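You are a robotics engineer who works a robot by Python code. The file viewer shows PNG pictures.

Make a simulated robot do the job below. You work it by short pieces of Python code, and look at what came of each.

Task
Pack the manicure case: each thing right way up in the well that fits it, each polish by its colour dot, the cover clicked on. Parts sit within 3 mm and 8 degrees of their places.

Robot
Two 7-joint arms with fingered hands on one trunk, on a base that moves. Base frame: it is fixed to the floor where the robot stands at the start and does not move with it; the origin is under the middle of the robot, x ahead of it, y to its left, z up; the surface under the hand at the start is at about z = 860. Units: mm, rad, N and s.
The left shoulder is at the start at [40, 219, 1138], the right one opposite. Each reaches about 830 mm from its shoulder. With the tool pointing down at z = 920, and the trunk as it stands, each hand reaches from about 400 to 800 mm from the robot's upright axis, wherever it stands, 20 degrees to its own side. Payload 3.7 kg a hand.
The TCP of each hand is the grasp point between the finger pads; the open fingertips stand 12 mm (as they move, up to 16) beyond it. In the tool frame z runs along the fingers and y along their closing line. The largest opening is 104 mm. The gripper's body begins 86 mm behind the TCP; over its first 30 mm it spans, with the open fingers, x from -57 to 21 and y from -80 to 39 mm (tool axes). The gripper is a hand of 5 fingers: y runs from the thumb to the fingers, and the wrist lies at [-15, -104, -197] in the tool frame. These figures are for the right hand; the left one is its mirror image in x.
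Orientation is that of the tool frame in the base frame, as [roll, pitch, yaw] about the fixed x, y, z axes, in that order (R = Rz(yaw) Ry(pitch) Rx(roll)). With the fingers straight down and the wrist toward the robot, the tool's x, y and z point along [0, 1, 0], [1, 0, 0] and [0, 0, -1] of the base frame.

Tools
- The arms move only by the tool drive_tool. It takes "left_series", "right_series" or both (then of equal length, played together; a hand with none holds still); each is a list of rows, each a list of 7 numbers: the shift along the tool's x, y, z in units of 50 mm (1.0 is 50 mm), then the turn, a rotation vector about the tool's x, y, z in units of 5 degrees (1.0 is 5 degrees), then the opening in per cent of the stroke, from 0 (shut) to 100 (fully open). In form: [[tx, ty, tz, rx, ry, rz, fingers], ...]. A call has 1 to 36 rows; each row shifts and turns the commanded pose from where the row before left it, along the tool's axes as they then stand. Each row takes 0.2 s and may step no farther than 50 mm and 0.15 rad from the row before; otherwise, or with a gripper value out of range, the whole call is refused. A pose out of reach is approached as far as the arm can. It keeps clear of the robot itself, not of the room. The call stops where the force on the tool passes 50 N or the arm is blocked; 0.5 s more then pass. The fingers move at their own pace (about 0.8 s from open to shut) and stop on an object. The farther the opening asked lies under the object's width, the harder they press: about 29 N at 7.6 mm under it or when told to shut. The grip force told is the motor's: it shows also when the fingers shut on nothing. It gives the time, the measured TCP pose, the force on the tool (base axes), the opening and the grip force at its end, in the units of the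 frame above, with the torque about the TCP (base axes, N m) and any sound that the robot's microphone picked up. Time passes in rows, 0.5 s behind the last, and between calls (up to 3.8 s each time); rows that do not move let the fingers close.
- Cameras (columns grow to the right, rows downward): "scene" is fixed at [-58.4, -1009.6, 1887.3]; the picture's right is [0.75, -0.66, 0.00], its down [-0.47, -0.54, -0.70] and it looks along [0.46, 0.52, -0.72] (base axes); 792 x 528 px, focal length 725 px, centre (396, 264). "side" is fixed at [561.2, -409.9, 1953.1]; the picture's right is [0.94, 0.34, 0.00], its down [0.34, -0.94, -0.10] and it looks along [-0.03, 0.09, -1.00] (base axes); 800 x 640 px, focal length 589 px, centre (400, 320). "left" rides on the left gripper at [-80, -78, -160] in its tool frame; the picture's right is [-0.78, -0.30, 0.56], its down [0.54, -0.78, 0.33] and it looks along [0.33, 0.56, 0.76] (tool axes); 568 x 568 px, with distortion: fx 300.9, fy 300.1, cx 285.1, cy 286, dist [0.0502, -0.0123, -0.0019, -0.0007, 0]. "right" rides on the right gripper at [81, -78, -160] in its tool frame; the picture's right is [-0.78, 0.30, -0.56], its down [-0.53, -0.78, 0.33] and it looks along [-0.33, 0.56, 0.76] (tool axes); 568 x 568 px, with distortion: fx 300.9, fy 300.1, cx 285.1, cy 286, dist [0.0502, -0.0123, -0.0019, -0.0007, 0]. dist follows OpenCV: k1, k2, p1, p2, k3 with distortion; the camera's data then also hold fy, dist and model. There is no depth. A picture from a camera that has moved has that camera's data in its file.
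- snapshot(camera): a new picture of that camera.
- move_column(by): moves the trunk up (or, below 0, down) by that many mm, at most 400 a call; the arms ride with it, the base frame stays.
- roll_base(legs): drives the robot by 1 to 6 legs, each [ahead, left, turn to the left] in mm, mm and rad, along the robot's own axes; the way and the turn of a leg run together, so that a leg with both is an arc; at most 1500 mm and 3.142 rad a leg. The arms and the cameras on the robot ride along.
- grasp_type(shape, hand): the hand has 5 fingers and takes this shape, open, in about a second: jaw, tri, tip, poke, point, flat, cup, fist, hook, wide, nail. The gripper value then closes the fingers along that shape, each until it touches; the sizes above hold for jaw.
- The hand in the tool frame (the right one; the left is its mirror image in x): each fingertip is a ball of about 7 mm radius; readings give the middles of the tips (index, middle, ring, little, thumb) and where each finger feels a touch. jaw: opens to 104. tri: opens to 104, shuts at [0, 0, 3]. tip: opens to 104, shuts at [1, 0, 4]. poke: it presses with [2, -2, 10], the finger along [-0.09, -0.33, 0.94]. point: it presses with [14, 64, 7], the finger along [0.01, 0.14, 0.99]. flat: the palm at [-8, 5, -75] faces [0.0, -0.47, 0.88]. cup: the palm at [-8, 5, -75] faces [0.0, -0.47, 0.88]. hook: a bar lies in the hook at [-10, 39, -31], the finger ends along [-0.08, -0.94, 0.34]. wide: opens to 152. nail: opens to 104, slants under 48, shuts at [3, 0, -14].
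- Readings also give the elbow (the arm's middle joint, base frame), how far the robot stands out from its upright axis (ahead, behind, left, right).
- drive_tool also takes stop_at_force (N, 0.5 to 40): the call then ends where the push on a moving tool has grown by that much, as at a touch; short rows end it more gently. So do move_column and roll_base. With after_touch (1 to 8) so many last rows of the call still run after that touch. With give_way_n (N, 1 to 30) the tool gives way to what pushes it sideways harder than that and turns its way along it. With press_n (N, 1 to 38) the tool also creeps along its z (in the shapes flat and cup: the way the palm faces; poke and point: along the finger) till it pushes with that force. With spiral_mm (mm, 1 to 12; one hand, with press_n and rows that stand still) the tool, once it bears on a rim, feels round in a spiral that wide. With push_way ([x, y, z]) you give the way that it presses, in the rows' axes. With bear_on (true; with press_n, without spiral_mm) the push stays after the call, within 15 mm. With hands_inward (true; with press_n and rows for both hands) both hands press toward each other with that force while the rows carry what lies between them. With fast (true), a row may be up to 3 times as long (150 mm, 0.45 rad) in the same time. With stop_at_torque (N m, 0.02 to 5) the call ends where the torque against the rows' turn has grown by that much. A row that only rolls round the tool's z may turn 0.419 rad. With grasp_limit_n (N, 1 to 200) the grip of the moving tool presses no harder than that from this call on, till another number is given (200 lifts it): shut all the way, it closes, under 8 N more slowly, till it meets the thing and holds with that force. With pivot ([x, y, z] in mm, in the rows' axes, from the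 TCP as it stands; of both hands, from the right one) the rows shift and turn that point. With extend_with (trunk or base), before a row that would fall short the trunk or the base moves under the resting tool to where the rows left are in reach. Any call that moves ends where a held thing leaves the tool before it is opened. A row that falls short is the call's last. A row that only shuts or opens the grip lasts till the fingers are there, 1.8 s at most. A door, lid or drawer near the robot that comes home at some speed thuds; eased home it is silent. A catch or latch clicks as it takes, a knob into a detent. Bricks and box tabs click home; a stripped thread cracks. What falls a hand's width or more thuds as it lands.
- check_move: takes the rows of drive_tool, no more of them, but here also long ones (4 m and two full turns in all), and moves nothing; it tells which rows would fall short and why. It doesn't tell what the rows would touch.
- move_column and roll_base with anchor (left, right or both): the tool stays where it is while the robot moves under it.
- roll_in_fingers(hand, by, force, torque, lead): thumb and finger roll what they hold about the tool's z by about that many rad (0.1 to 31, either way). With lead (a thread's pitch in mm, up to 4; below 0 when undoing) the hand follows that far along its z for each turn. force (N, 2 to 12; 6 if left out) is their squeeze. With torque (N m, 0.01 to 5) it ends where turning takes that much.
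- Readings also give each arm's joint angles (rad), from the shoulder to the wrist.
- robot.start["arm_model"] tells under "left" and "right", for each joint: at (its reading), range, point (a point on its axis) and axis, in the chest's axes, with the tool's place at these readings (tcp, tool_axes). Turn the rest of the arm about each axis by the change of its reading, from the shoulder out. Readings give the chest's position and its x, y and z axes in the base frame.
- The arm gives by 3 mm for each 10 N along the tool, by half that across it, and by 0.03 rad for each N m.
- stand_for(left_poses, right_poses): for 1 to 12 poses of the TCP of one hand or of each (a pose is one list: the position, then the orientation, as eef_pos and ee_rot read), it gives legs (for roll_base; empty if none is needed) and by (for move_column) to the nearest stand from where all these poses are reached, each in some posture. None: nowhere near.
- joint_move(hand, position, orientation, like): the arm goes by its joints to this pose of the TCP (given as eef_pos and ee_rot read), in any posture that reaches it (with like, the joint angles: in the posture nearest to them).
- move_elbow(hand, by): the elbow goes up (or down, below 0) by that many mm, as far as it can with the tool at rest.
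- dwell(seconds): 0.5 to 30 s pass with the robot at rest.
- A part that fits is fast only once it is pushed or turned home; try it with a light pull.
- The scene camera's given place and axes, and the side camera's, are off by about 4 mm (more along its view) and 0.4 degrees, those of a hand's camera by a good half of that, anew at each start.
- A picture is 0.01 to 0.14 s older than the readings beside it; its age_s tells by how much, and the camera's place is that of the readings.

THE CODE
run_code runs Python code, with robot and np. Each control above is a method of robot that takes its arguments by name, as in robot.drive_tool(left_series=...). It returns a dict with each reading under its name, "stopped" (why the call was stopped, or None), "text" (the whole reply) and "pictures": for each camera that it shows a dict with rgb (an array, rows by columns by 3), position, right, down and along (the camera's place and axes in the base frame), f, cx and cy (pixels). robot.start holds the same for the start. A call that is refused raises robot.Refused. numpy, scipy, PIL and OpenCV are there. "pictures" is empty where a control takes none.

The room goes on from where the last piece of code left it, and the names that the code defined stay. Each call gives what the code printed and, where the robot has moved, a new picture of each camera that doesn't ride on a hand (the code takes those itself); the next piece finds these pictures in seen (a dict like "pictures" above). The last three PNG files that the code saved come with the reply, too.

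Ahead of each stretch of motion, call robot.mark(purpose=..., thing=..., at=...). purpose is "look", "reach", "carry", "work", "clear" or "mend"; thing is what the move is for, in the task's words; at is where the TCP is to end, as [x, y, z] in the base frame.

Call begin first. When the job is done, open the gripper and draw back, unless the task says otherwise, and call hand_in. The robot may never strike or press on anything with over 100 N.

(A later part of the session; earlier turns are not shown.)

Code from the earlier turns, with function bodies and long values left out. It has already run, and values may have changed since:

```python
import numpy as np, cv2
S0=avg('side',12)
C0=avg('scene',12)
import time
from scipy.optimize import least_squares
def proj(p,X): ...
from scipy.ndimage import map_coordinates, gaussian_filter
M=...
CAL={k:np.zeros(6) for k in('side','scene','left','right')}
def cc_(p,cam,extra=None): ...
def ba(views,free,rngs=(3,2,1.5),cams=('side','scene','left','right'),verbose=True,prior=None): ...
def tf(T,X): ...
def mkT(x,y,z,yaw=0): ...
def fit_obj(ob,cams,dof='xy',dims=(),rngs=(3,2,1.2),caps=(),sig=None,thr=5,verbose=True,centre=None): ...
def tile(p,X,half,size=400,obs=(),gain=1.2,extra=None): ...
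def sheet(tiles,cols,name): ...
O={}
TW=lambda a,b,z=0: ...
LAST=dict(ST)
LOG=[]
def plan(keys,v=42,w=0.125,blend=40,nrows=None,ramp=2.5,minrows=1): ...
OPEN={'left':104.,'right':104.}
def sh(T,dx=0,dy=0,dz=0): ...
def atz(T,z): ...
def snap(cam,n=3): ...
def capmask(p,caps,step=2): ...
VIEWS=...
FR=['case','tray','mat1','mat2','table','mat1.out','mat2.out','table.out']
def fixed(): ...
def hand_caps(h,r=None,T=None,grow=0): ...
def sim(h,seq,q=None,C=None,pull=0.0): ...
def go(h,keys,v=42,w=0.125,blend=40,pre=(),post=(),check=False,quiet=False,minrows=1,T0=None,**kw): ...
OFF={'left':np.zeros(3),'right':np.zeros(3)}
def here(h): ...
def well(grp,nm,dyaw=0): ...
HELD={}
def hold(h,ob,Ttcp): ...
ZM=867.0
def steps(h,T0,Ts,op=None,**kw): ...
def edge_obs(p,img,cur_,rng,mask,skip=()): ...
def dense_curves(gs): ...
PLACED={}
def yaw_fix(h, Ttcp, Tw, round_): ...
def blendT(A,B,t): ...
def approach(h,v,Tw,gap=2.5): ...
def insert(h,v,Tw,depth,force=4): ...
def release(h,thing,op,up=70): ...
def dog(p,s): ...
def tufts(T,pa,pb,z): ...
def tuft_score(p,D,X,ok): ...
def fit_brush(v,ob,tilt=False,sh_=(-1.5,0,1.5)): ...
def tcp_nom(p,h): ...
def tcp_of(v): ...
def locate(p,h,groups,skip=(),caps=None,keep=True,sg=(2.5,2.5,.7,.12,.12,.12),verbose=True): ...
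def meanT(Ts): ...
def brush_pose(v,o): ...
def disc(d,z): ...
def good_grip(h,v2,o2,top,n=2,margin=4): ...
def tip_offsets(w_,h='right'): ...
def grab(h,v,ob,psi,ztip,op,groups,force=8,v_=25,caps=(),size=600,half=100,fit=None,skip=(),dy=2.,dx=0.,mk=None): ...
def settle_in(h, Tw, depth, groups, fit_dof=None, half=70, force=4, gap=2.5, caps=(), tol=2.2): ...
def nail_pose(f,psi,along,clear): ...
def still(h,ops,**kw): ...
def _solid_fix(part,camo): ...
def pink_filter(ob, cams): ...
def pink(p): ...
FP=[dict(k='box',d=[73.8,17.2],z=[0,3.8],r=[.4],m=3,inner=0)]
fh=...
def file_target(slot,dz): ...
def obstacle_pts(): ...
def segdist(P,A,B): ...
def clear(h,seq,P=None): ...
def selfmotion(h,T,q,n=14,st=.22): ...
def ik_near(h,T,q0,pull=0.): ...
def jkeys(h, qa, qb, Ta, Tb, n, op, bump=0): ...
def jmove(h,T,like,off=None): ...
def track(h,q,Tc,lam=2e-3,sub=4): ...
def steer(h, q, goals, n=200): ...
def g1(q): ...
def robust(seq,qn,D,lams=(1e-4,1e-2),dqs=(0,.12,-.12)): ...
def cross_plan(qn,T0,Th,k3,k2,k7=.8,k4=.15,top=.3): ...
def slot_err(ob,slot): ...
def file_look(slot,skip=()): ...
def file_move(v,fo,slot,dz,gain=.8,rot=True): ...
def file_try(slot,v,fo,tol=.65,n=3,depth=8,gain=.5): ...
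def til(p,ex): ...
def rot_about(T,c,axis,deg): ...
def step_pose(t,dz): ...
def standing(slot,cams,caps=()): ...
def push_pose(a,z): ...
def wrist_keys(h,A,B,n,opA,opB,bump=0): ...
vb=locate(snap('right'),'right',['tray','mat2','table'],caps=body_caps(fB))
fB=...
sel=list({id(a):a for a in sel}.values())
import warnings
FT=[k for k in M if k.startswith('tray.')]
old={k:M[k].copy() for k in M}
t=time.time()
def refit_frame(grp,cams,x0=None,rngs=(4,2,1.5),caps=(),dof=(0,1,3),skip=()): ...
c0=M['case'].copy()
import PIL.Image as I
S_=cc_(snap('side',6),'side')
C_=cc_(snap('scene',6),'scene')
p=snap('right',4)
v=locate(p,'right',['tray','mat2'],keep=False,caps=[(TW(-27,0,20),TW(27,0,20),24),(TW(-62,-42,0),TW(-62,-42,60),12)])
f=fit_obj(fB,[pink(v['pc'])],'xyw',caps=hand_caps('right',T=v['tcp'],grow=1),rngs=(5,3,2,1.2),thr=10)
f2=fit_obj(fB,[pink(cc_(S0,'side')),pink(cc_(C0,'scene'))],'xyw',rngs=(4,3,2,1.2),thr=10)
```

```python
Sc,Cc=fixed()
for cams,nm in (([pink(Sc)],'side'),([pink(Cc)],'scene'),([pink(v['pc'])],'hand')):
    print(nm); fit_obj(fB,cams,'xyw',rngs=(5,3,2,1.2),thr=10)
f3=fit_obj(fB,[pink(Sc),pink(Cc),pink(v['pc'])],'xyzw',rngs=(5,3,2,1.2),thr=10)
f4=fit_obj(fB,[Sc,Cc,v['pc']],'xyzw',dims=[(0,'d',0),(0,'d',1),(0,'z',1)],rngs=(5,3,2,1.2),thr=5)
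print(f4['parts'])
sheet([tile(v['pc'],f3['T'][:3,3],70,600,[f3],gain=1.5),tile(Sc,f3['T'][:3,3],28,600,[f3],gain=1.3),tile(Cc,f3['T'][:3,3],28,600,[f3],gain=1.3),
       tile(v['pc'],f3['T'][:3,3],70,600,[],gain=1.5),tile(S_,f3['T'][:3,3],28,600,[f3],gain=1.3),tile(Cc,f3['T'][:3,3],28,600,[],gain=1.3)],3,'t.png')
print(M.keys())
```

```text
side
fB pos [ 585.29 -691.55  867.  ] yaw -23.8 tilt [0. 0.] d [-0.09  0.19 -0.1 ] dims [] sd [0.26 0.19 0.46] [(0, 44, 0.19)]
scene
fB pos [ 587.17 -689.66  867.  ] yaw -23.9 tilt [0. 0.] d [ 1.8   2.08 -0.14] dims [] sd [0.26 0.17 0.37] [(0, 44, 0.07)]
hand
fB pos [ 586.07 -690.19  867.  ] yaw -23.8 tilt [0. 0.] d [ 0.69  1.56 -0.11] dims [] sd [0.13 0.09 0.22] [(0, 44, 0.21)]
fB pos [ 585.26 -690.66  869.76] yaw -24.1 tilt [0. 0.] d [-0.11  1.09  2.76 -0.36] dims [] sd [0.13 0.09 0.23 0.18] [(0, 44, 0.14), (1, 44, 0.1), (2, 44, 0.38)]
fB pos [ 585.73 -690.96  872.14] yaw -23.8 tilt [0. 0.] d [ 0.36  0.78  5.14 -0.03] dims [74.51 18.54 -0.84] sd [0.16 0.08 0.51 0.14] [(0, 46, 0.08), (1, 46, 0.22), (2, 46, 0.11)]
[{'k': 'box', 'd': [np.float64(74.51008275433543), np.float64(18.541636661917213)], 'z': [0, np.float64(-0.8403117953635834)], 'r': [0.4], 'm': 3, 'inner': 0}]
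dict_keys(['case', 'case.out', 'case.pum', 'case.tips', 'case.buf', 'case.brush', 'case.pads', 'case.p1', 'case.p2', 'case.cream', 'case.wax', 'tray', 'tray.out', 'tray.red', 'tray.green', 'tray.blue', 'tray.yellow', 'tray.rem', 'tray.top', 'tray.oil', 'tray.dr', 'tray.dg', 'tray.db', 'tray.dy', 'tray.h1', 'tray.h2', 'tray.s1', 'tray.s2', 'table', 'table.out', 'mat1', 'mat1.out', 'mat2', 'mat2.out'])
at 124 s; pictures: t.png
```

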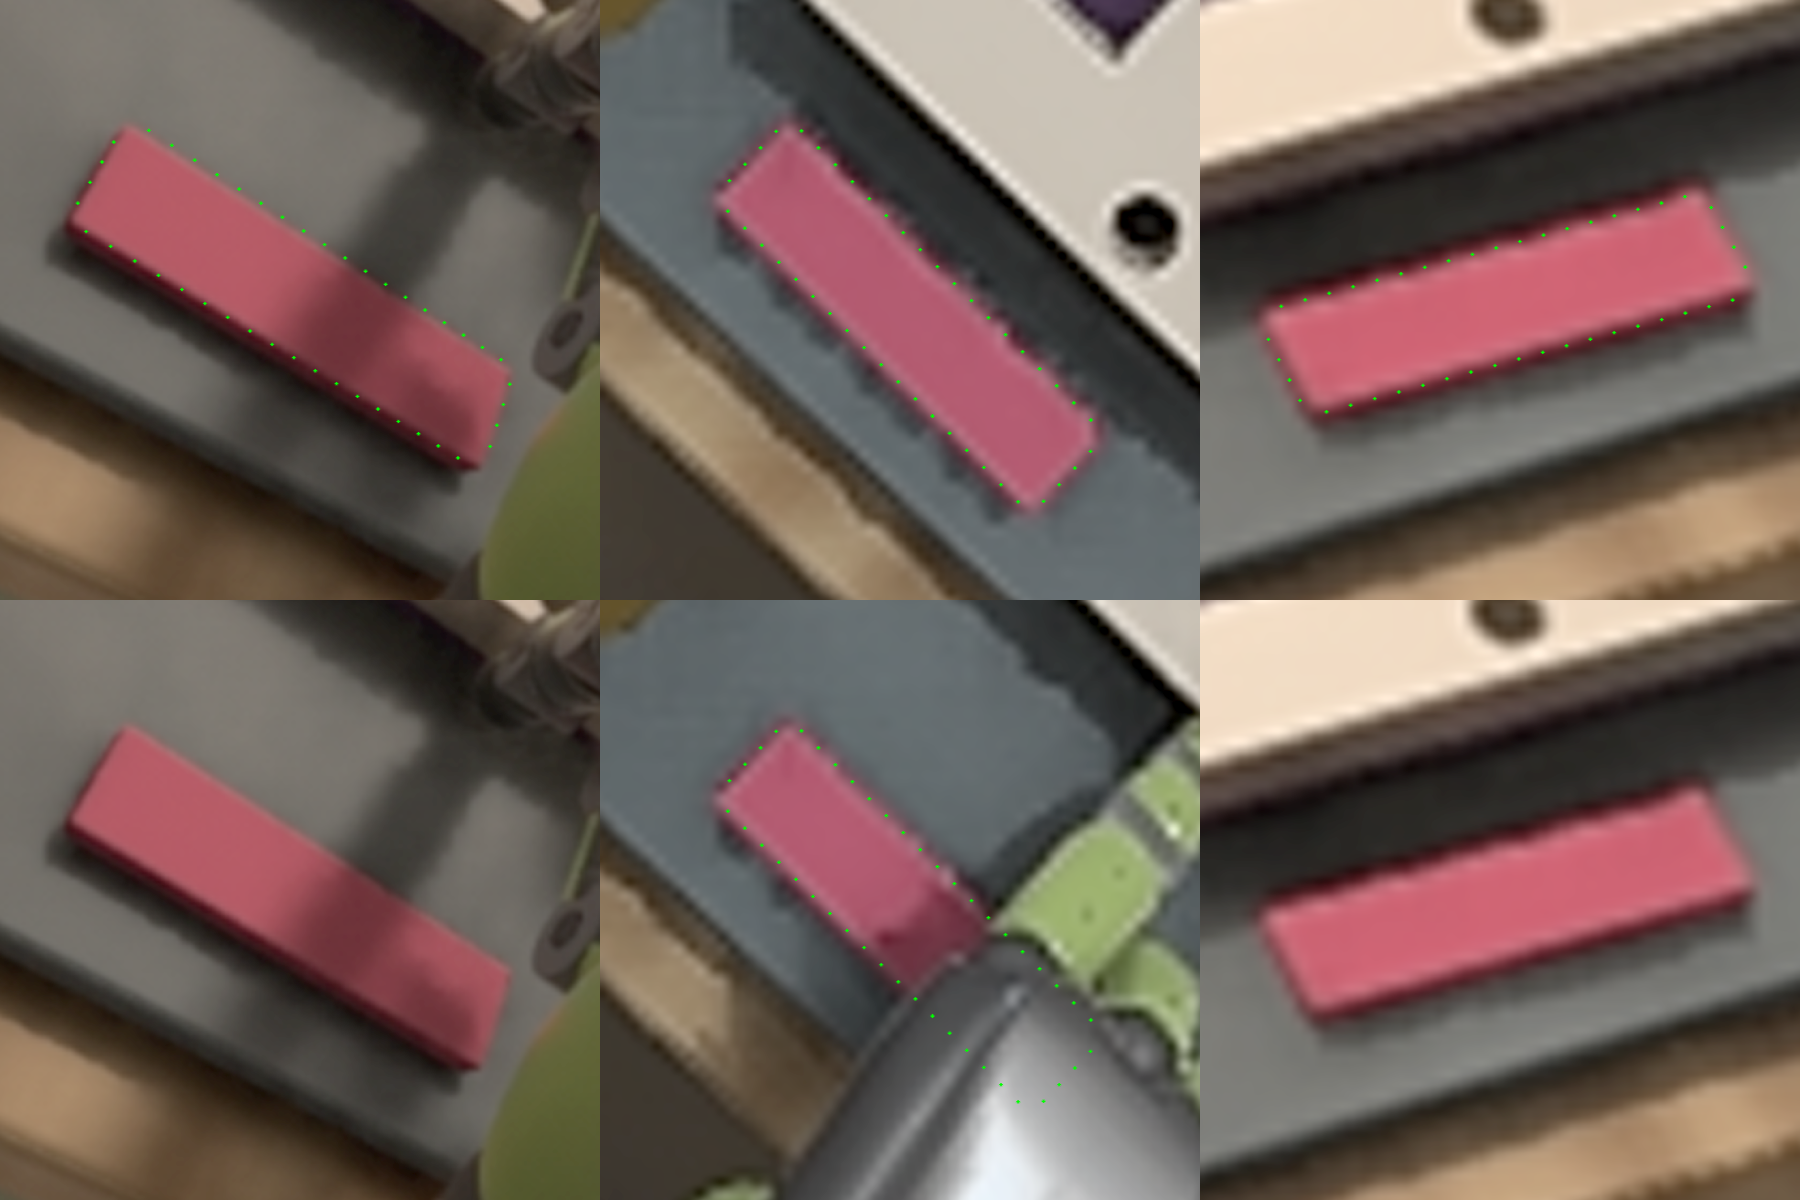

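```python
h='right'
fB=dict(fB,T=mkT(585.7,-691.0,ZM,-23.8+180)); fB['parts']=[dict(k='box',d=[74.,17.8],z=[0,4.0],r=[.4],m=3,inner=0)]
Tp=nail_pose(fB,66.2,26,5); T0=v['tcp']
print(Tp[:3,3])
k1=blendT(T0,Tp,.25); k1[:3,3]-=k1[:3,1]*3; k1[2,3]=887
k2=blendT(T0,Tp,.8); k2[2,3]=884
keys=[(k1,62),(k2,30),(sh(Tp,dz=3),28)]
seq=go(h,keys,v=16,blend=10,T0=T0,check=2)
for T,o in seq: print(np.round((np.linalg.inv(T0)@T)[:3,3],1),round(o))
# preview of the turn to upright
G0=np.eye(4); G0[:3,:3]=(np.linalg.inv(Tp)@fB['T'])[:3,:3]; G0[:3,3]=[-24,0,-5]
Th=file_target('s2',14)@np.linalg.inv(G0); print(Th.round(2))
Tl=atz(Tp,925)
ks=[(Tl,0)]+wrist_keys(h,Tl,Th,6,0,0,bump=10)
sq=plan([(Tp,0)]+ks,v=35,w=.11,blend=20); o=sim(h,seq+sq)[len(seq):]
for (T,_),a in zip(sq,o):
    foot=tf(T@G0,[-37,0,2]); print(np.round(T[:3,3]),'foot',np.round(tf(np.linalg.inv(mkT(*M['tray'])),foot)),'q',a[0].round(2),'e%.1f'%a[1],'elb',np.round(a[2]),'wr',np.round(a[3]))
c=clear(h,seq+sq)
```

```text
[ 564.38 -681.6   865.  ]
6 rows; elbow z [1140 1149 1162 1170 1171 1171] err 0.0 margin [1.93 0.8  1.28 0.85 2.2  0.67 1.49] end elbow [ 272.53 -709.85 1171.78]
every row is in reach
right fingertips at the last pose, as now bent (base frame): [[590.0, -627.0, 866.0], [572.0, -688.0, 915.0], [585.0, -698.0, 923.0], [595.0, -704.0, 930.0], [542.0, -736.0, 866.0]]
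[ 2.4 -0.3 -1.9] 92
[10.  -0.6 -6.5] 66
[23.8  2.6 -6.4] 43
[35.6  5.7  0.3] 29
[39.9  6.5  8.2] 28
[41.3  6.7 10.8] 28
[[  -0.      0.92    0.4   676.48]
 [   0.     -0.4     0.92 -628.09]
 [   1.      0.      0.    960.66]
 [   0.      0.      0.      1.  ]]
[ 564. -682.  872.] foot [-173.  -21.   -7.] q [ 0.78  1.77 -1.28  1.18 -0.52  1.14  1.49] e0.0 elb [ 271. -710. 1173.] wr [ 536. -783. 1069.]
[ 564. -682.  892.] foot [-173.  -21.   13.] q [ 0.78  1.8  -1.23  1.19 -0.55  1.17  1.54] e0.0 elb [ 266. -711. 1179.] wr [ 536. -783. 1089.]
[ 564. -676.  921.] foot [-169.  -19.   42.] q [ 0.79  1.83 -1.16  1.23 -0.59  1.21  1.61] e0.0 elb [ 259. -712. 1188.] wr [ 536. -779. 1118.]
[ 564. -667.  926.] foot [-164.  -16.   43.] q [ 0.8   1.83 -1.18  1.21 -0.53  1.23  1.66] e0.0 elb [ 259. -712. 1186.] wr [ 535. -783. 1115.]
[ 564. -654.  928.] foot [-156.  -10.   41.] q [ 0.81  1.82 -1.21  1.21 -0.45  1.22  1.71] e0.0 elb [ 259. -713. 1185.] wr [ 534. -783. 1108.]
[ 565. -640.  930.] foot [-147.   -5.   39.] q [ 0.82  1.82 -1.24  1.22 -0.37  1.21  1.75] e0.0 elb [ 259. -713. 1183.] wr [ 532. -782. 1101.]
[ 567. -629.  933.] foot [-139.   -1.   38.] q [ 0.83  1.82 -1.27  1.23 -0.3   1.19  1.8 ] e0.0 elb [ 259. -713. 1182.] wr [ 530. -781. 1093.]
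[ 570. -619.  937.] foot [-131.    2.   37.] q [ 0.84  1.82 -1.3   1.23 -0.22  1.18  1.84] e0.0 elb [ 259. -713. 1180.] wr [ 529. -781. 1085.]
[ 574. -609.  941.] foot [-123.    4.   36.] q [ 0.85  1.81 -1.33  1.24 -0.14  1.16  1.87] e0.0 elb [ 260. -713. 1178.] wr [ 527. -780. 1077.]
[ 579. -601.  945.] foot [-116.    6.   35.] q [ 0.86  1.81 -1.36  1.24 -0.06  1.14  1.91] e0.0 elb [ 260. -713. 1176.] wr [ 525. -780. 1068.]
[ 585. -595.  949.] foot [-109.    6.   35.] q [ 0.86  1.8  -1.39  1.25  0.03  1.12  1.94] e0.0 elb [ 261. -713. 1174.] wr [ 523. -779. 1060.]
[ 591. -590.  953.] foot [-103.    6.   35.] q [ 0.87  1.79 -1.42  1.25  0.11  1.1   1.97] e0.0 elb [ 262. -713. 1172.] wr [ 522. -778. 1051.]
[ 598. -586.  957.] foot [-97.   5.  35.] q [ 0.88  1.79 -1.46  1.25  0.2   1.09  1.99] e0.0 elb [ 263. -713. 1170.] wr [ 520. -778. 1042.]
[ 605. -584.  961.] foot [-92.   2.  34.] q [ 0.89  1.78 -1.49  1.25  0.28  1.07  2.02] e0.0 elb [ 265. -713. 1167.] wr [ 518. -777. 1033.]
[ 613. -583.  964.] foot [-89.  -0.  34.] q [ 0.9   1.77 -1.52  1.25  0.37  1.05  2.04] e0.0 elb [ 267. -713. 1165.] wr [ 516. -776. 1023.]
[ 621. -584.  966.] foot [-85.  -4.  33.] q [ 0.91  1.76 -1.56  1.25  0.46  1.04  2.06] e0.0 elb [ 269. -712. 1162.] wr [ 514. -775. 1014.]
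[ 629. -587.  968.] foot [-83.  -8.  31.] q [ 0.91  1.75 -1.59  1.24  0.56  1.03  2.08] e0.0 elb [ 271. -712. 1159.] wr [ 512. -774. 1004.]
[ 638. -591.  969.] foot [-82. -13.  29.] q [ 0.91  1.73 -1.62  1.24  0.65  1.02  2.1 ] e0.0 elb [ 274. -711. 1155.] wr [ 511. -774.  994.]
[ 646. -597.  969.] foot [-81. -19.  27.] q [ 0.92  1.72 -1.66  1.23  0.75  1.01  2.11] e0.0 elb [ 277. -710. 1152.] wr [ 509. -773.  983.]
[ 654. -604.  968.] foot [-82. -24.  24.] q [ 0.92  1.7  -1.69  1.22  0.85  1.01  2.13] e0.0 elb [ 280. -709. 1149.] wr [ 507. -772.  973.]
[ 663. -612.  966.] foot [-83. -31.  20.] q [ 0.92  1.69 -1.72  1.21  0.94  1.    2.15] e0.0 elb [ 284. -707. 1145.] wr [ 505. -771.  962.]
[ 670. -621.  963.] foot [-85. -37.  17.] q [ 0.91  1.67 -1.75  1.2   1.04  1.    2.17] e0.0 elb [ 288. -706. 1141.] wr [ 503. -770.  953.]
[ 675. -626.  961.] foot [-86. -41.  15.] q [ 0.91  1.66 -1.76  1.2   1.09  0.99  2.19] e0.0 elb [ 290. -705. 1139.] wr [ 503. -768.  947.]
[ 676. -628.  961.] foot [-86. -42.  14.] q [ 0.91  1.66 -1.76  1.2   1.11  0.99  2.19] e0.0 elb [ 290. -705. 1138.] wr [ 503. -768.  946.]
  clearance hand/forearm/upper arm [ 38.19 149.44 127.25] lowest hand body, wrist [882.02 895.65]
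at 124 s; pictures: scene, side
```

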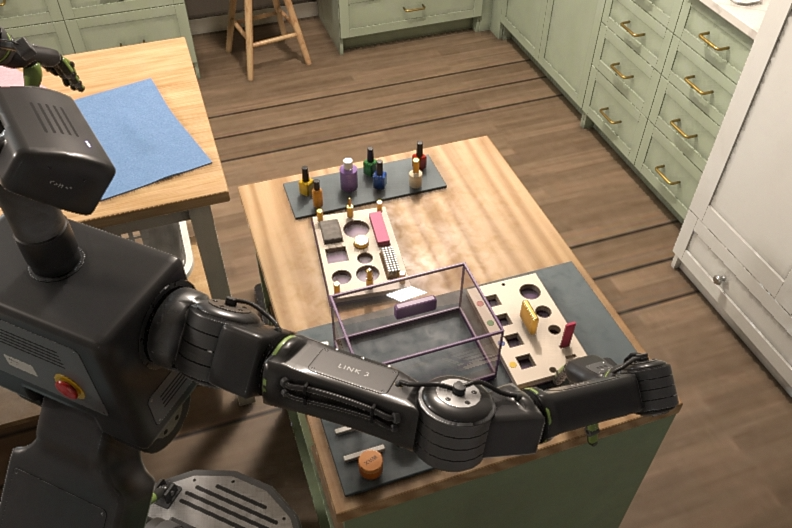

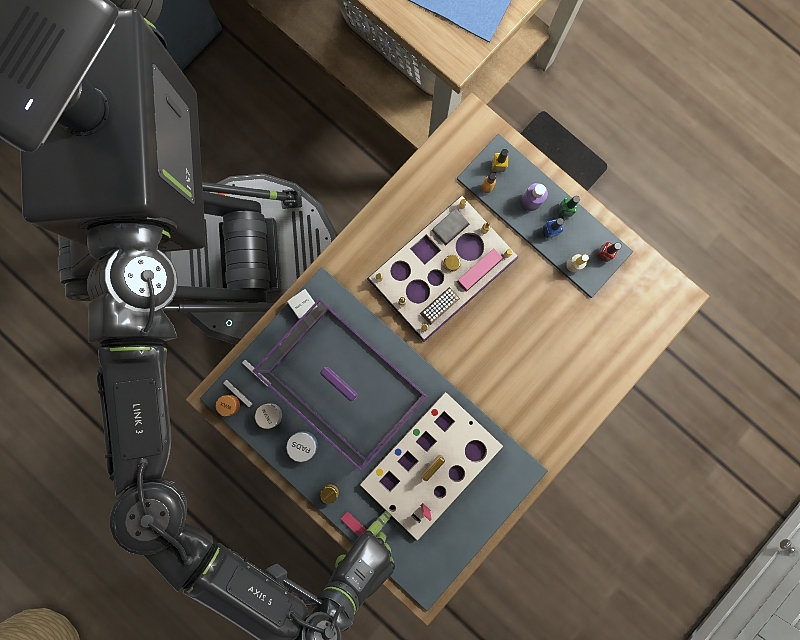

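```python
robot.mark(purpose='reach',thing='nail file',at=list(map(float,Tp[:3,3])))
keys=[(k1,58),(k2,28),(sh(Tp,dz=2),28)]
r=go(h,keys,v=14,blend=10,T0=T0)
print(LAST['right_fingertips'],LAST.get('right_touch'))
p=snap('right',4)
TRC=lambda:[(TW(-27,0,20),TW(27,0,20),24),(TW(-62,-42,0),TW(-62,-42,60),12)]
v=locate(p,'right',['tray','mat2'],keep=False,caps=TRC())
f=fit_obj(fB,[v['pc']],'xyw',caps=hand_caps('right',T=v['tcp'],grow=1),rngs=(3,2,1.2),thr=6)
tips=tf(v['tcp'],np.array(LAST['right_fingertips'])[[0,4]]); print('tips in file frame',tf(np.linalg.inv(fB['T']),tips))
sheet([tile(v['pc'],tf(fB['T'],[10,0,0]),80,800,[fB],gain=1.5,extra=tips)],1,'t.png')
```

```text
t=125.7 right [ 564.11 -681.81  867.79] psi 66.1 zax [0.14 0.17] F [-0.5, 0.6, -0.3] open 38.4 grip 0.0 elb [ 270. -709. 1167.] stop: None
    rows 7 err [-0.27 -0.21  0.79] [ 0.17 -0.14 -0.07]
[[1.6, 24.7, -13.9], [-8.9, -4.6, -49.0], [-25.6, -6.7, -55.7], [-35.6, -7.4, -63.2], [1.5, -25.2, -14.1]] [[2.2, 66.3, 4.2], None, None, None, None]
  located: 340/372 pts, med 0.11 px; tcp [ 563.97 -681.59  867.47] d [-0.5  -0.9   0.16 -0.02 -0.06 -0.03]
fB pos [ 586.81 -691.95  867.  ] yaw 155.1 tilt [0. 0.] d [ 1.11 -0.95 -1.06] dims [] sd [0.24 0.34 0.93] [(0, 16, 0.25)]
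tips in file frame [[ 25.29 -24.49  14.47]
 [ 25.22  25.41  14.47]]
at 126 s; pictures: scene, side, t.png
```

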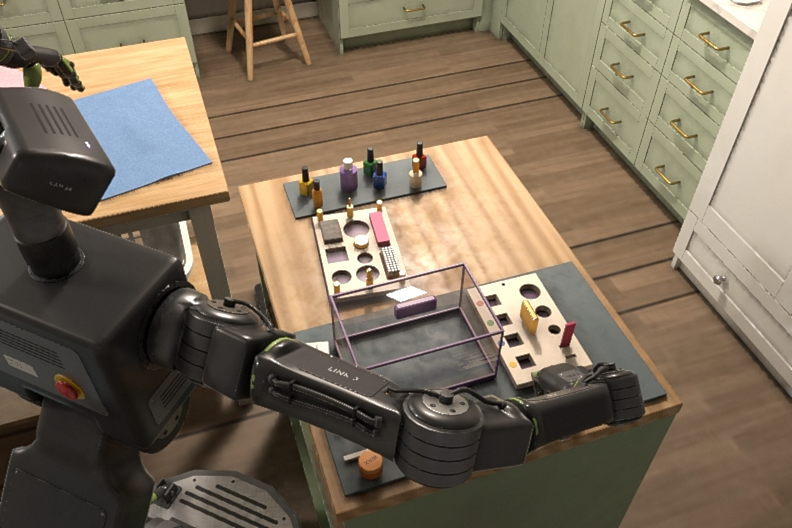

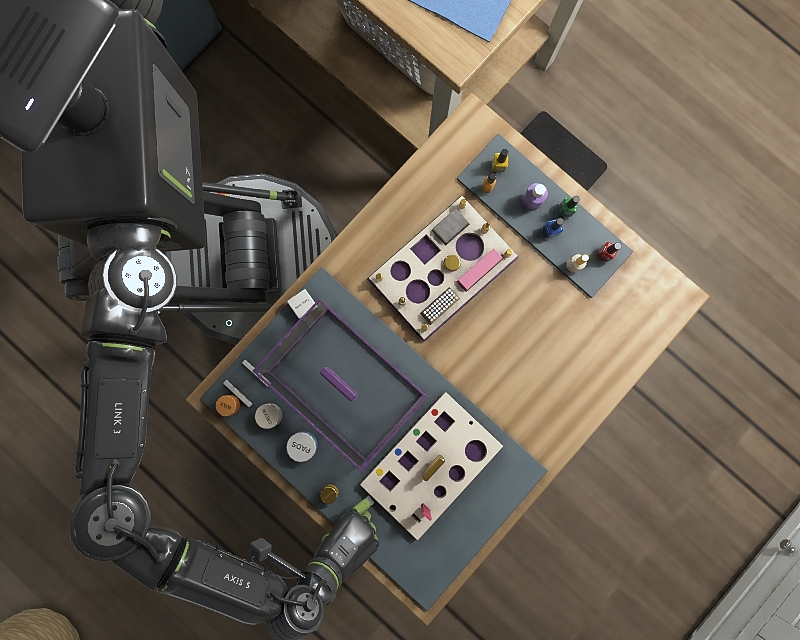

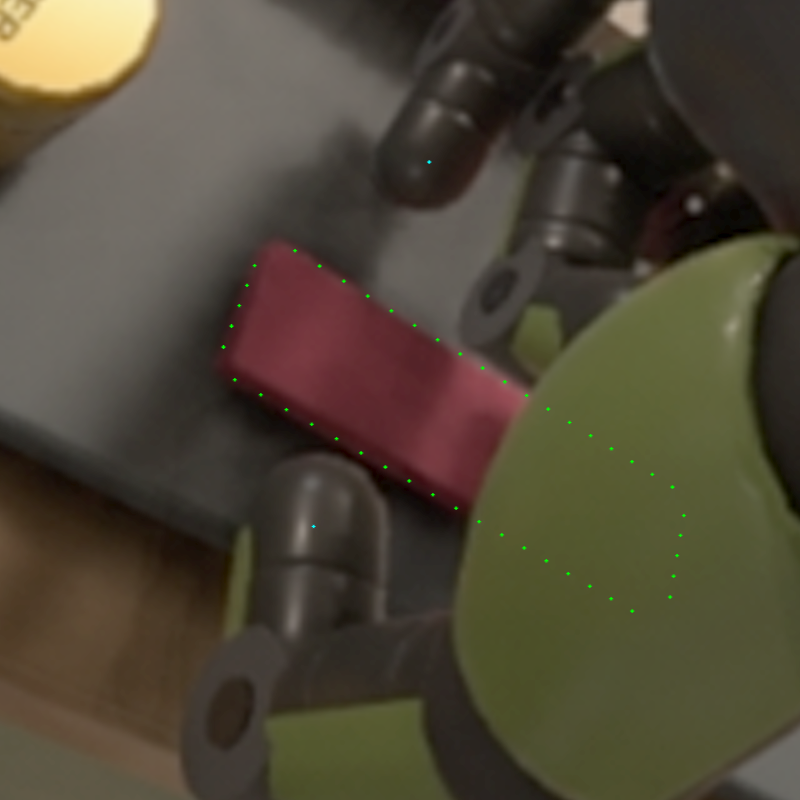

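```python
Tm=mkT(*M['mat2']); print(M['mat2'],M['mat2.out'])
q=tf(np.linalg.inv(Tm),tf(fB['T'],np.array([[25,0,0],[25,19,0],[25,25,0]]))); print(q)
```

```text
[ 551.04 -524.81  867.28  -22.12] [561.11 329.26]
[[  69.7  -140.18   -0.28]
 [  69.14 -159.17   -0.28]
 [  68.97 -165.17   -0.28]]
at 126 s; pictures: none, as the robot has not moved
```

```python
r=robot.snapshot(camera='right'); print([k for k in r.keys()]); print(r['text'][:600])
```

```text
['stopped', 'text', 'taken', 'pictures']
taken
at 126 s; pictures: none, as the robot has not moved
```

```python
robot.mark(purpose='reach',thing='nail file',at=list(map(float,atz(Tp,860)[:3,3])))
r=still(h,[19]*4,press_n=3); print(LAST['right_fingertips'],r.get('right_touch'))
T1=here(h); print('tips',tf(np.linalg.inv(fB['T']),tf(T1,np.array(LAST['right_fingertips'])[[0,4]])))
ts=[t for t in (r.get('right_touch') or []) if t is not None]
zt=tf(T1,np.array(LAST['right_fingertips'])[[0,4]])[:,2]-ZM
if len(ts)>=1 and zt.max()<9:
    r=still(h,[0],press_n=3,grasp_limit_n=5); print(LAST['right_fingertips'],r.get('right_touch'))
p=snap('right',4)
v=locate(p,'right',['tray','mat2'],keep=False,caps=TRC())
f=fit_obj(fB,[v['pc']],'xyw',caps=hand_caps('right',T=v['tcp'],grow=1),rngs=(3,2,1.2),thr=6)
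tips=tf(v['tcp'],np.array(LAST['right_fingertips'])[[0,4]]); print('tips in file frame',tf(np.linalg.inv(fB['T']),tips))
sheet([tile(v['pc'],tf(fB['T'],[10,0,0]),80,800,[fB],gain=1.5,extra=tips)],1,'t.png')
```

```text
t=127.5 right [ 563.27 -681.99  862.47] psi 66.1 zax [0.11 0.24] F [0.7, 0.1, 1.0] open 19.0 grip 0.2 elb [ 268. -708. 1163.] stop: None
    ['right_mean force: [0.14, -0.05, -0.2]', 'right_touch: [[6.2, 13.0, -5.7], -, -, -, -]']
[[2.8, 17.6, -14.0], [-9.7, -3.8, -47.1], [-24.4, -7.2, -55.7], [-35.5, -8.4, -62.4], [2.1, -19.2, -15.1]] [[6.2, 13.0, -5.7], None, None, None, None]
tips [[ 26.92 -16.74   9.55]
 [ 26.31  20.07  10.48]]
  located: 344/376 pts, med 0.14 px; tcp [ 563.81 -682.02  862.1 ] d [-0.7  -1.12  0.34 -0.07 -0.   -0.02]
fB pos [ 585.84 -691.04  867.  ] yaw 155.9 tilt [0. 0.] d [ 0.14 -0.04 -0.31] dims [] sd [0.18 0.3  0.74] [(0, 12, 0.1)]
tips in file frame [[ 26.46 -16.93   9.16]
 [ 25.79  19.87  10.13]]
at 127 s; pictures: scene, side, t.png
```

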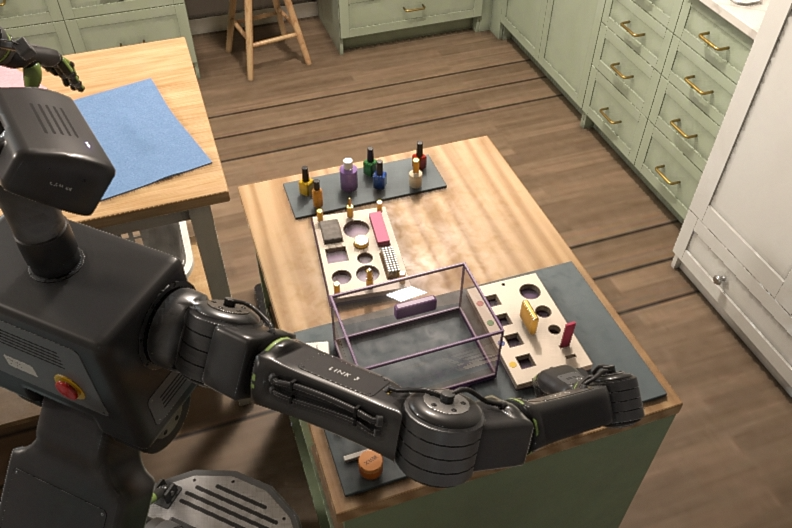

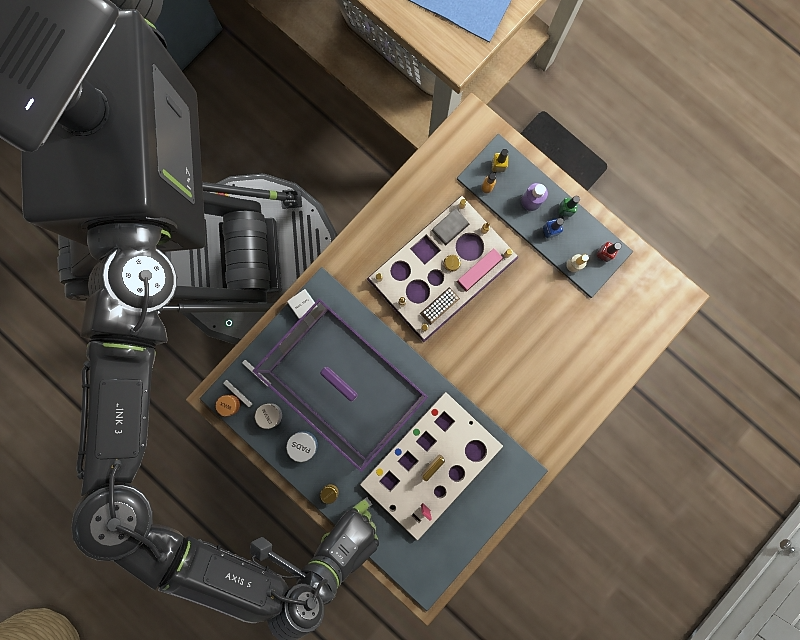

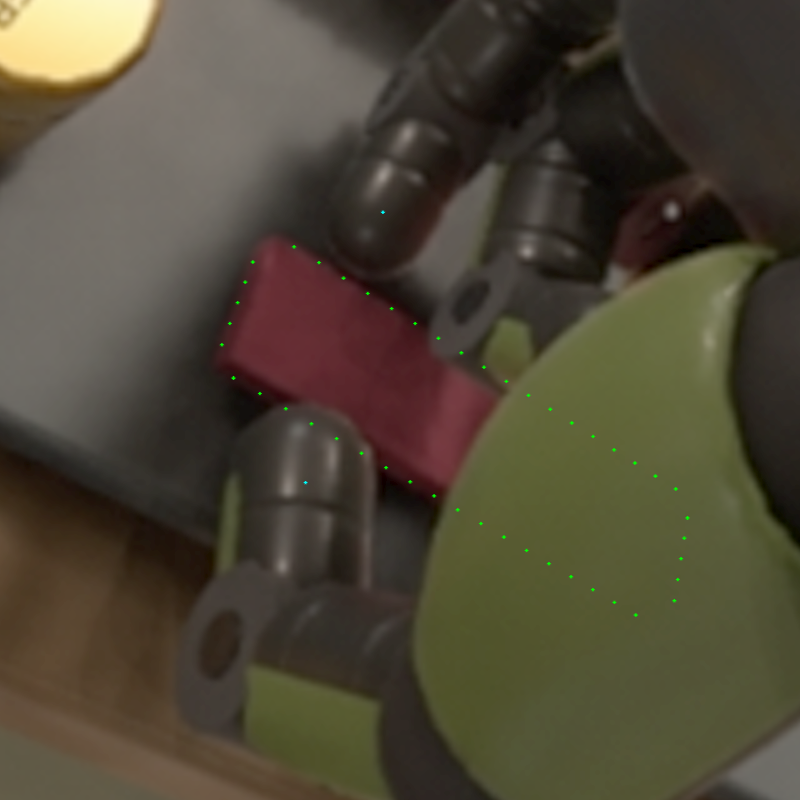

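```python
r=still(h,[19,19,0],press_n=3,grasp_limit_n=5); print(LAST['right_fingertips'],r.get('right_touch'))
p=snap('right',4)
v=locate(p,'right',['tray','mat2'],keep=False,caps=TRC())
f=fit_obj(fB,[v['pc']],'xyw',caps=hand_caps('right',T=v['tcp'],grow=1),rngs=(3,2,1.2),thr=6)
tips=tf(v['tcp'],np.array(LAST['right_fingertips'])[[0,4]]); print('tips in file frame',tf(np.linalg.inv(fB['T']),tips))
ts=[t for t in (r.get('right_touch') or []) if t is not None]; print('touches in file frame',tf(np.linalg.inv(fB['T']),tf(v['tcp'],np.array(ts))))
sheet([tile(v['pc'],tf(fB['T'],[10,0,0]),80,800,[fB],gain=1.5,extra=tips)],1,'t.png')
```

```text
t=129.3 right [ 564.11 -681.62  861.6 ] psi 66.1 zax [0.21 0.19] F [2.0, -1.0, 2.6] open 14.0 grip 4.8 elb [ 274. -709. 1161.] stop: None
    ['right_mean force: [0.81, -0.03, 2.26]', 'right_touch: [[2.3, 10.2, -9.3], -, -, -, [1.0, -9.6, -10.6]]']
[[2.6, 14.0, -13.4], [-8.8, -4.6, -55.8], [-24.4, -6.8, -62.8], [-35.8, -6.2, -67.3], [3.6, -15.3, -15.0]] [[2.3, 10.2, -9.3], None, None, None, [1.0, -9.6, -10.6]]
  located: 343/374 pts, med 0.12 px; tcp [ 564.15 -681.61  861.39] d [-0.52 -1.99 -0.01 -0.05 -0.04 -0.09]
fB pos [ 585.75 -691.3   867.  ] yaw 155.4 tilt [0. 0.] d [ 0.05 -0.3  -0.78] dims [] sd [0.2  0.33 0.9 ] [(0, 9, 0.09)]
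tips in file frame [[ 26.12 -13.85   7.84]
 [ 27.18  15.46   9.31]]
touches in file frame [[ 25.81 -10.06   3.72]
 [ 24.55   9.75   4.95]]
at 129 s; pictures: scene, side, t.png
```

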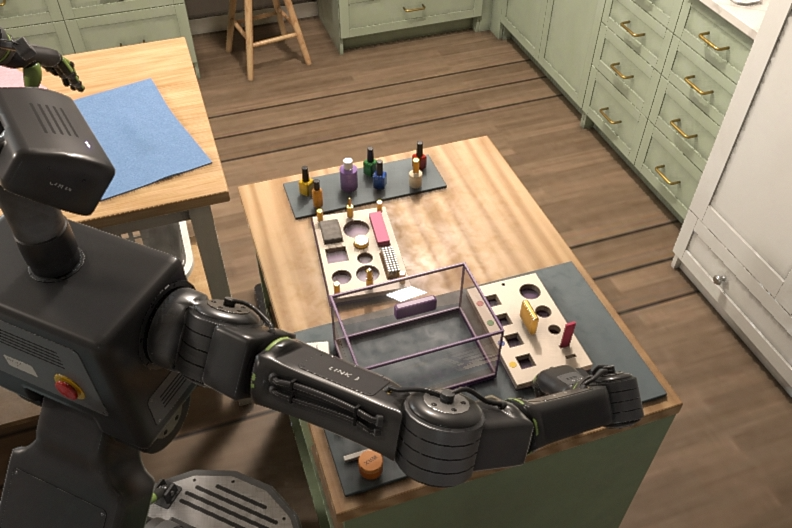

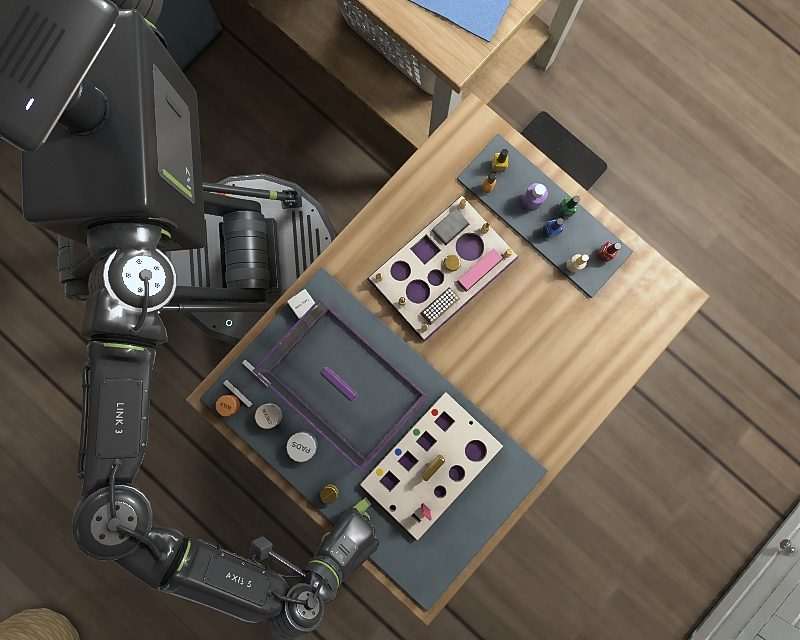

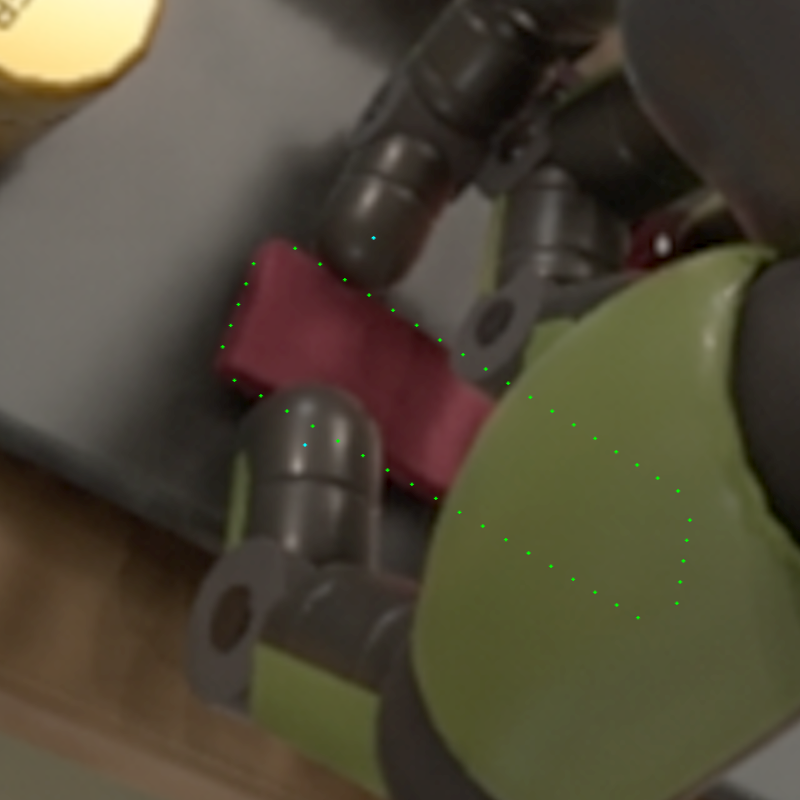

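```python
fh=dict(fh); hold(h,fB,v['tcp']); T0=v['tcp']
robot.mark(purpose='carry',thing='nail file',at=[676.5,-628.1,962.])
r=steps(h,T0,[sh(T0,dz=z) for z in (5,13,21,29,37)]); print(LAST['right_fingertips'],r.get('right_touch'))
p=snap('right',4)
v=locate(p,'right',['tray','mat2'],keep=False,caps=TRC())
fo=dict(fB,T=v['tcp']@HELD[h]['G'])
f=fit_obj(fo,[v['pc']],'xyzrpw',caps=hand_caps('right',T=v['tcp'],grow=-1),sig=[1,1,1,3,3,3],centre=tf(fo['T'],[26,0,2]),rngs=(3,2,1.2),thr=6)
print((np.linalg.inv(v['tcp'])@f['T']).round(2))
S_=cc_(snap('side',6),'side')
sheet([tile(v['pc'],tf(fo['T'],[10,0,0]),80,700,[fo],gain=1.5),tile(S_,fo['T'][:3,3],45,700,[fo])],2,'t.png')
```

```text
in hand [-23.52   0.17  -5.55]
t=130.9 right [ 564.55 -682.71  896.49] psi 66.2 zax [0.08 0.19] F [-0.2, 0.0, 0.6] open 13.4 grip 5.1 elb [ 262. -714. 1175.] stop: None
    ['right_touch: [[0.7, 8.1, -9.1], -, -, -, [1.3, -11.0, -8.5]]']
[[3.6, 13.2, -14.5], [-9.3, -2.2, -57.1], [-24.3, -5.2, -63.7], [-35.9, -6.7, -69.0], [3.6, -15.3, -15.0]] [[0.7, 8.1, -9.1], None, None, None, [1.3, -11.0, -8.5]]
  located: 365/397 pts, med 0.11 px; tcp [ 564.77 -682.11  897.11] d [-0.66 -0.26 -0.7  -0.   -0.05  0.03]
fB pos [ 585.48 -691.74  902.88] yaw 157.3 tilt [-2.5  -0.35] d [-1.11 -0.7  -0.83  0.32 -2.58  1.02] dims [] sd [0.5  0.27 0.8  2.32 2.17 1.24] [(0, 15, 0.11)]
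[[  1.    -0.02   0.04 -22.84]
 [ -0.02  -1.    -0.02  -0.43]
 [  0.04   0.02  -1.    -5.74]
 [  0.     0.     0.     1.  ]]
at 131 s; pictures: scene, side, t.png
```

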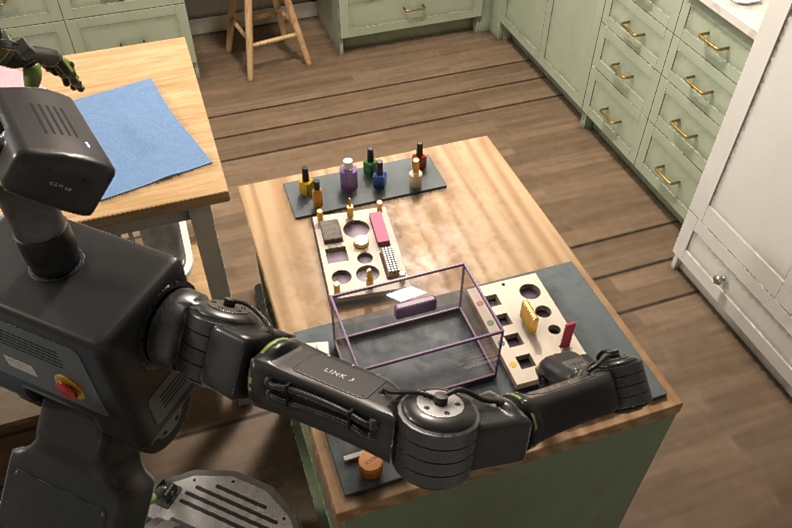

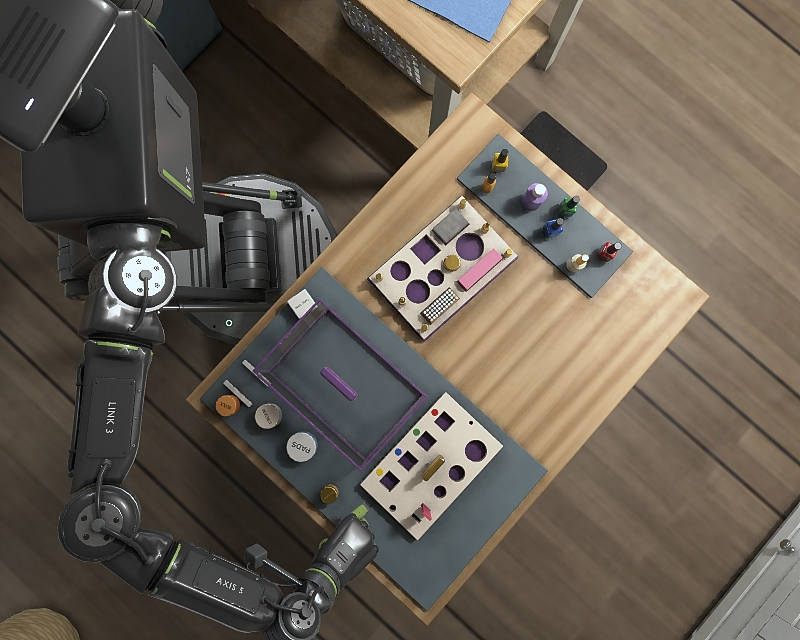

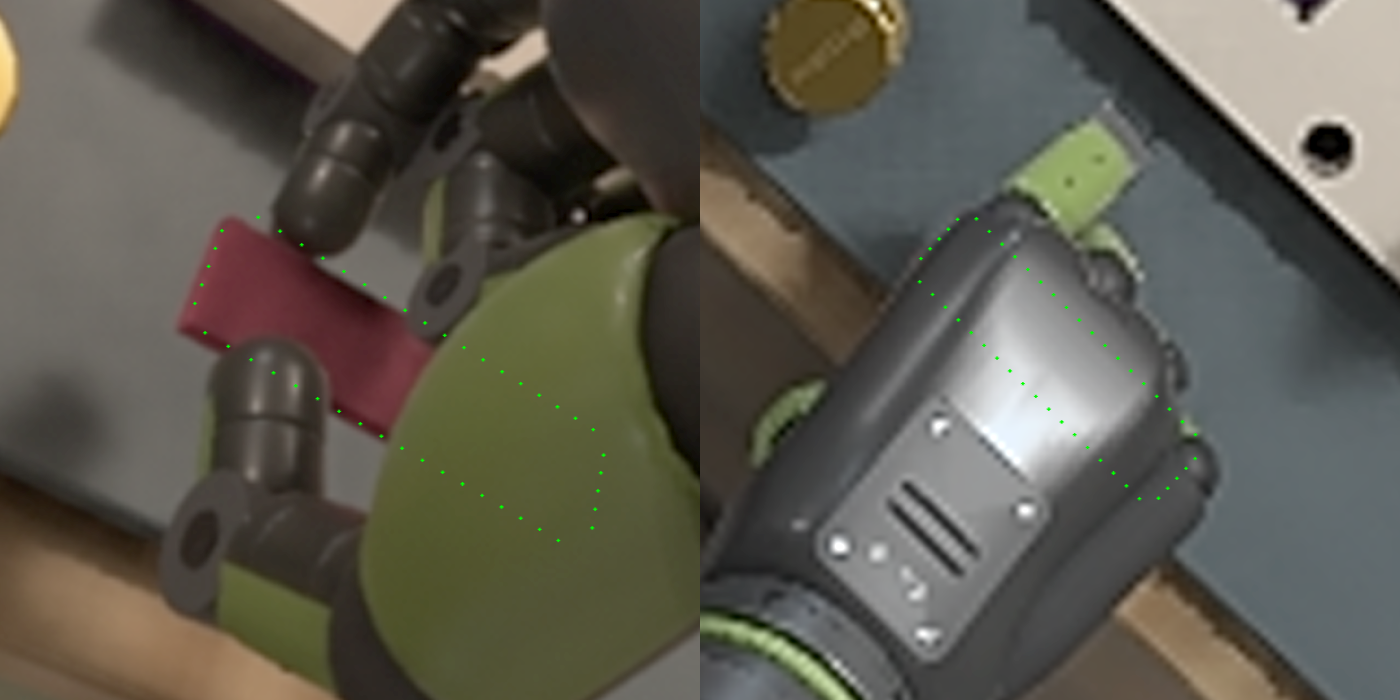

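```python
G=np.linalg.inv(v['tcp'])@f['T']; HELD[h]['G']=blendT(HELD[h]['G'],G,.5); G=HELD[h]['G']
Th=file_target('s2',14)@np.linalg.inv(G); T0=v['tcp']; aa=well('tray','s2')[:3,0]
Tl=atz(T0,925)
wk=wrist_keys(h,Tl,Th,6,0,0,bump=10)
wk=[(sh(T,*(-aa*10*np.sin(np.pi*(i+1)/6))),o) for i,(T,o) in enumerate(wk)]
keys=[(Tl,0)]+wk
seq=go(h,keys,v=32,w=.10,blend=20,T0=T0,check=2)
Ti=np.linalg.inv(mkT(*M['tray']))
print([tuple(np.round(tf(Ti,tf(T@G,[-37,0,2]))).astype(int).tolist()) for T,o in seq])
c=clear(h,seq)
if c[:,0].min()>25 and len(seq)<=36:
    r=go(h,keys,v=32,w=.10,blend=20,T0=T0)
    v,fo,ims,cams=file_look('s2'); sheet(ims,3,'t.png')
```

```text
25 rows; elbow z [1174 1178 1177 1176 1175 1174 1173 1171 1170 1168 1167 1165 1163 1161 1159 1156 1154 1151 1148 1145 1142 1138 1135 1133 1133] err 0.0 margin [1.98 0.75 0.74 1.15 1.77 0.75 0.78] end elbow [ 290.44 -703.76 1133.4 ]
every row is in reach
right fingertips at the last pose, as now bent (base frame): [[684.0, -645.0, 962.0], [652.0, -678.0, 949.0], [647.0, -683.0, 933.0], [644.0, -687.0, 922.0], [658.0, -635.0, 962.0]]
[(-174, -21, 26), (-170, -20, 44), (-167, -16, 45), (-161, -12, 43), (-155, -7, 41), (-148, -3, 39), (-142, 1, 38), (-135, 3, 37), (-129, 5, 37), (-123, 6, 36), (-118, 7, 36), (-112, 6, 36), (-107, 5, 36), (-103, 4, 35), (-99, 1, 35), (-95, -2, 34), (-92, -6, 32), (-90, -10, 31), (-88, -15, 29), (-87, -20, 26), (-86, -26, 23), (-86, -31, 20), (-86, -37, 16), (-86, -41, 15), (-86, -42, 14)]
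  clearance hand/forearm/upper arm [ 39.87 149.9  128.34] lowest hand body, wrist [901.4  892.74]
t=136.1 right [ 675.97 -627.51  958.01] psi -22.9 zax [22.32 52.76] F [0.7, 0.0, 0.2] open 13.2 grip 4.9 elb [ 291. -704. 1137.] stop: None
    ['right_touch: [[-0.3, 8.0, -8.2], -, -, -, [-1.9, -9.9, -7.6]]']
    rows 25 err [-0.92  0.47 -1.91] [-0.19  0.08 -0.05]
  located: 292/376 pts, med 0.14 px; tcp [ 675.59 -629.06  958.41] d [-0.89 -1.91 -1.13  0.01 -0.02  0.32]
  foot (a,b,z) [-1.7   0.67 12.5 ] top [-1.46  0.77 86.3 ] lean a,b (deg) [0.18 0.08] twist 0.2
  fit 56 75 [(0, 11), (1, 44), (2, 20)]
  foot (a,b,z) [-7.86  3.15 13.36] top [ 1.81  1.29 86.5 ] lean a,b (deg) [ 7.5  -1.44] twist -2.2
at 136 s; pictures: scene, side, t.png
```

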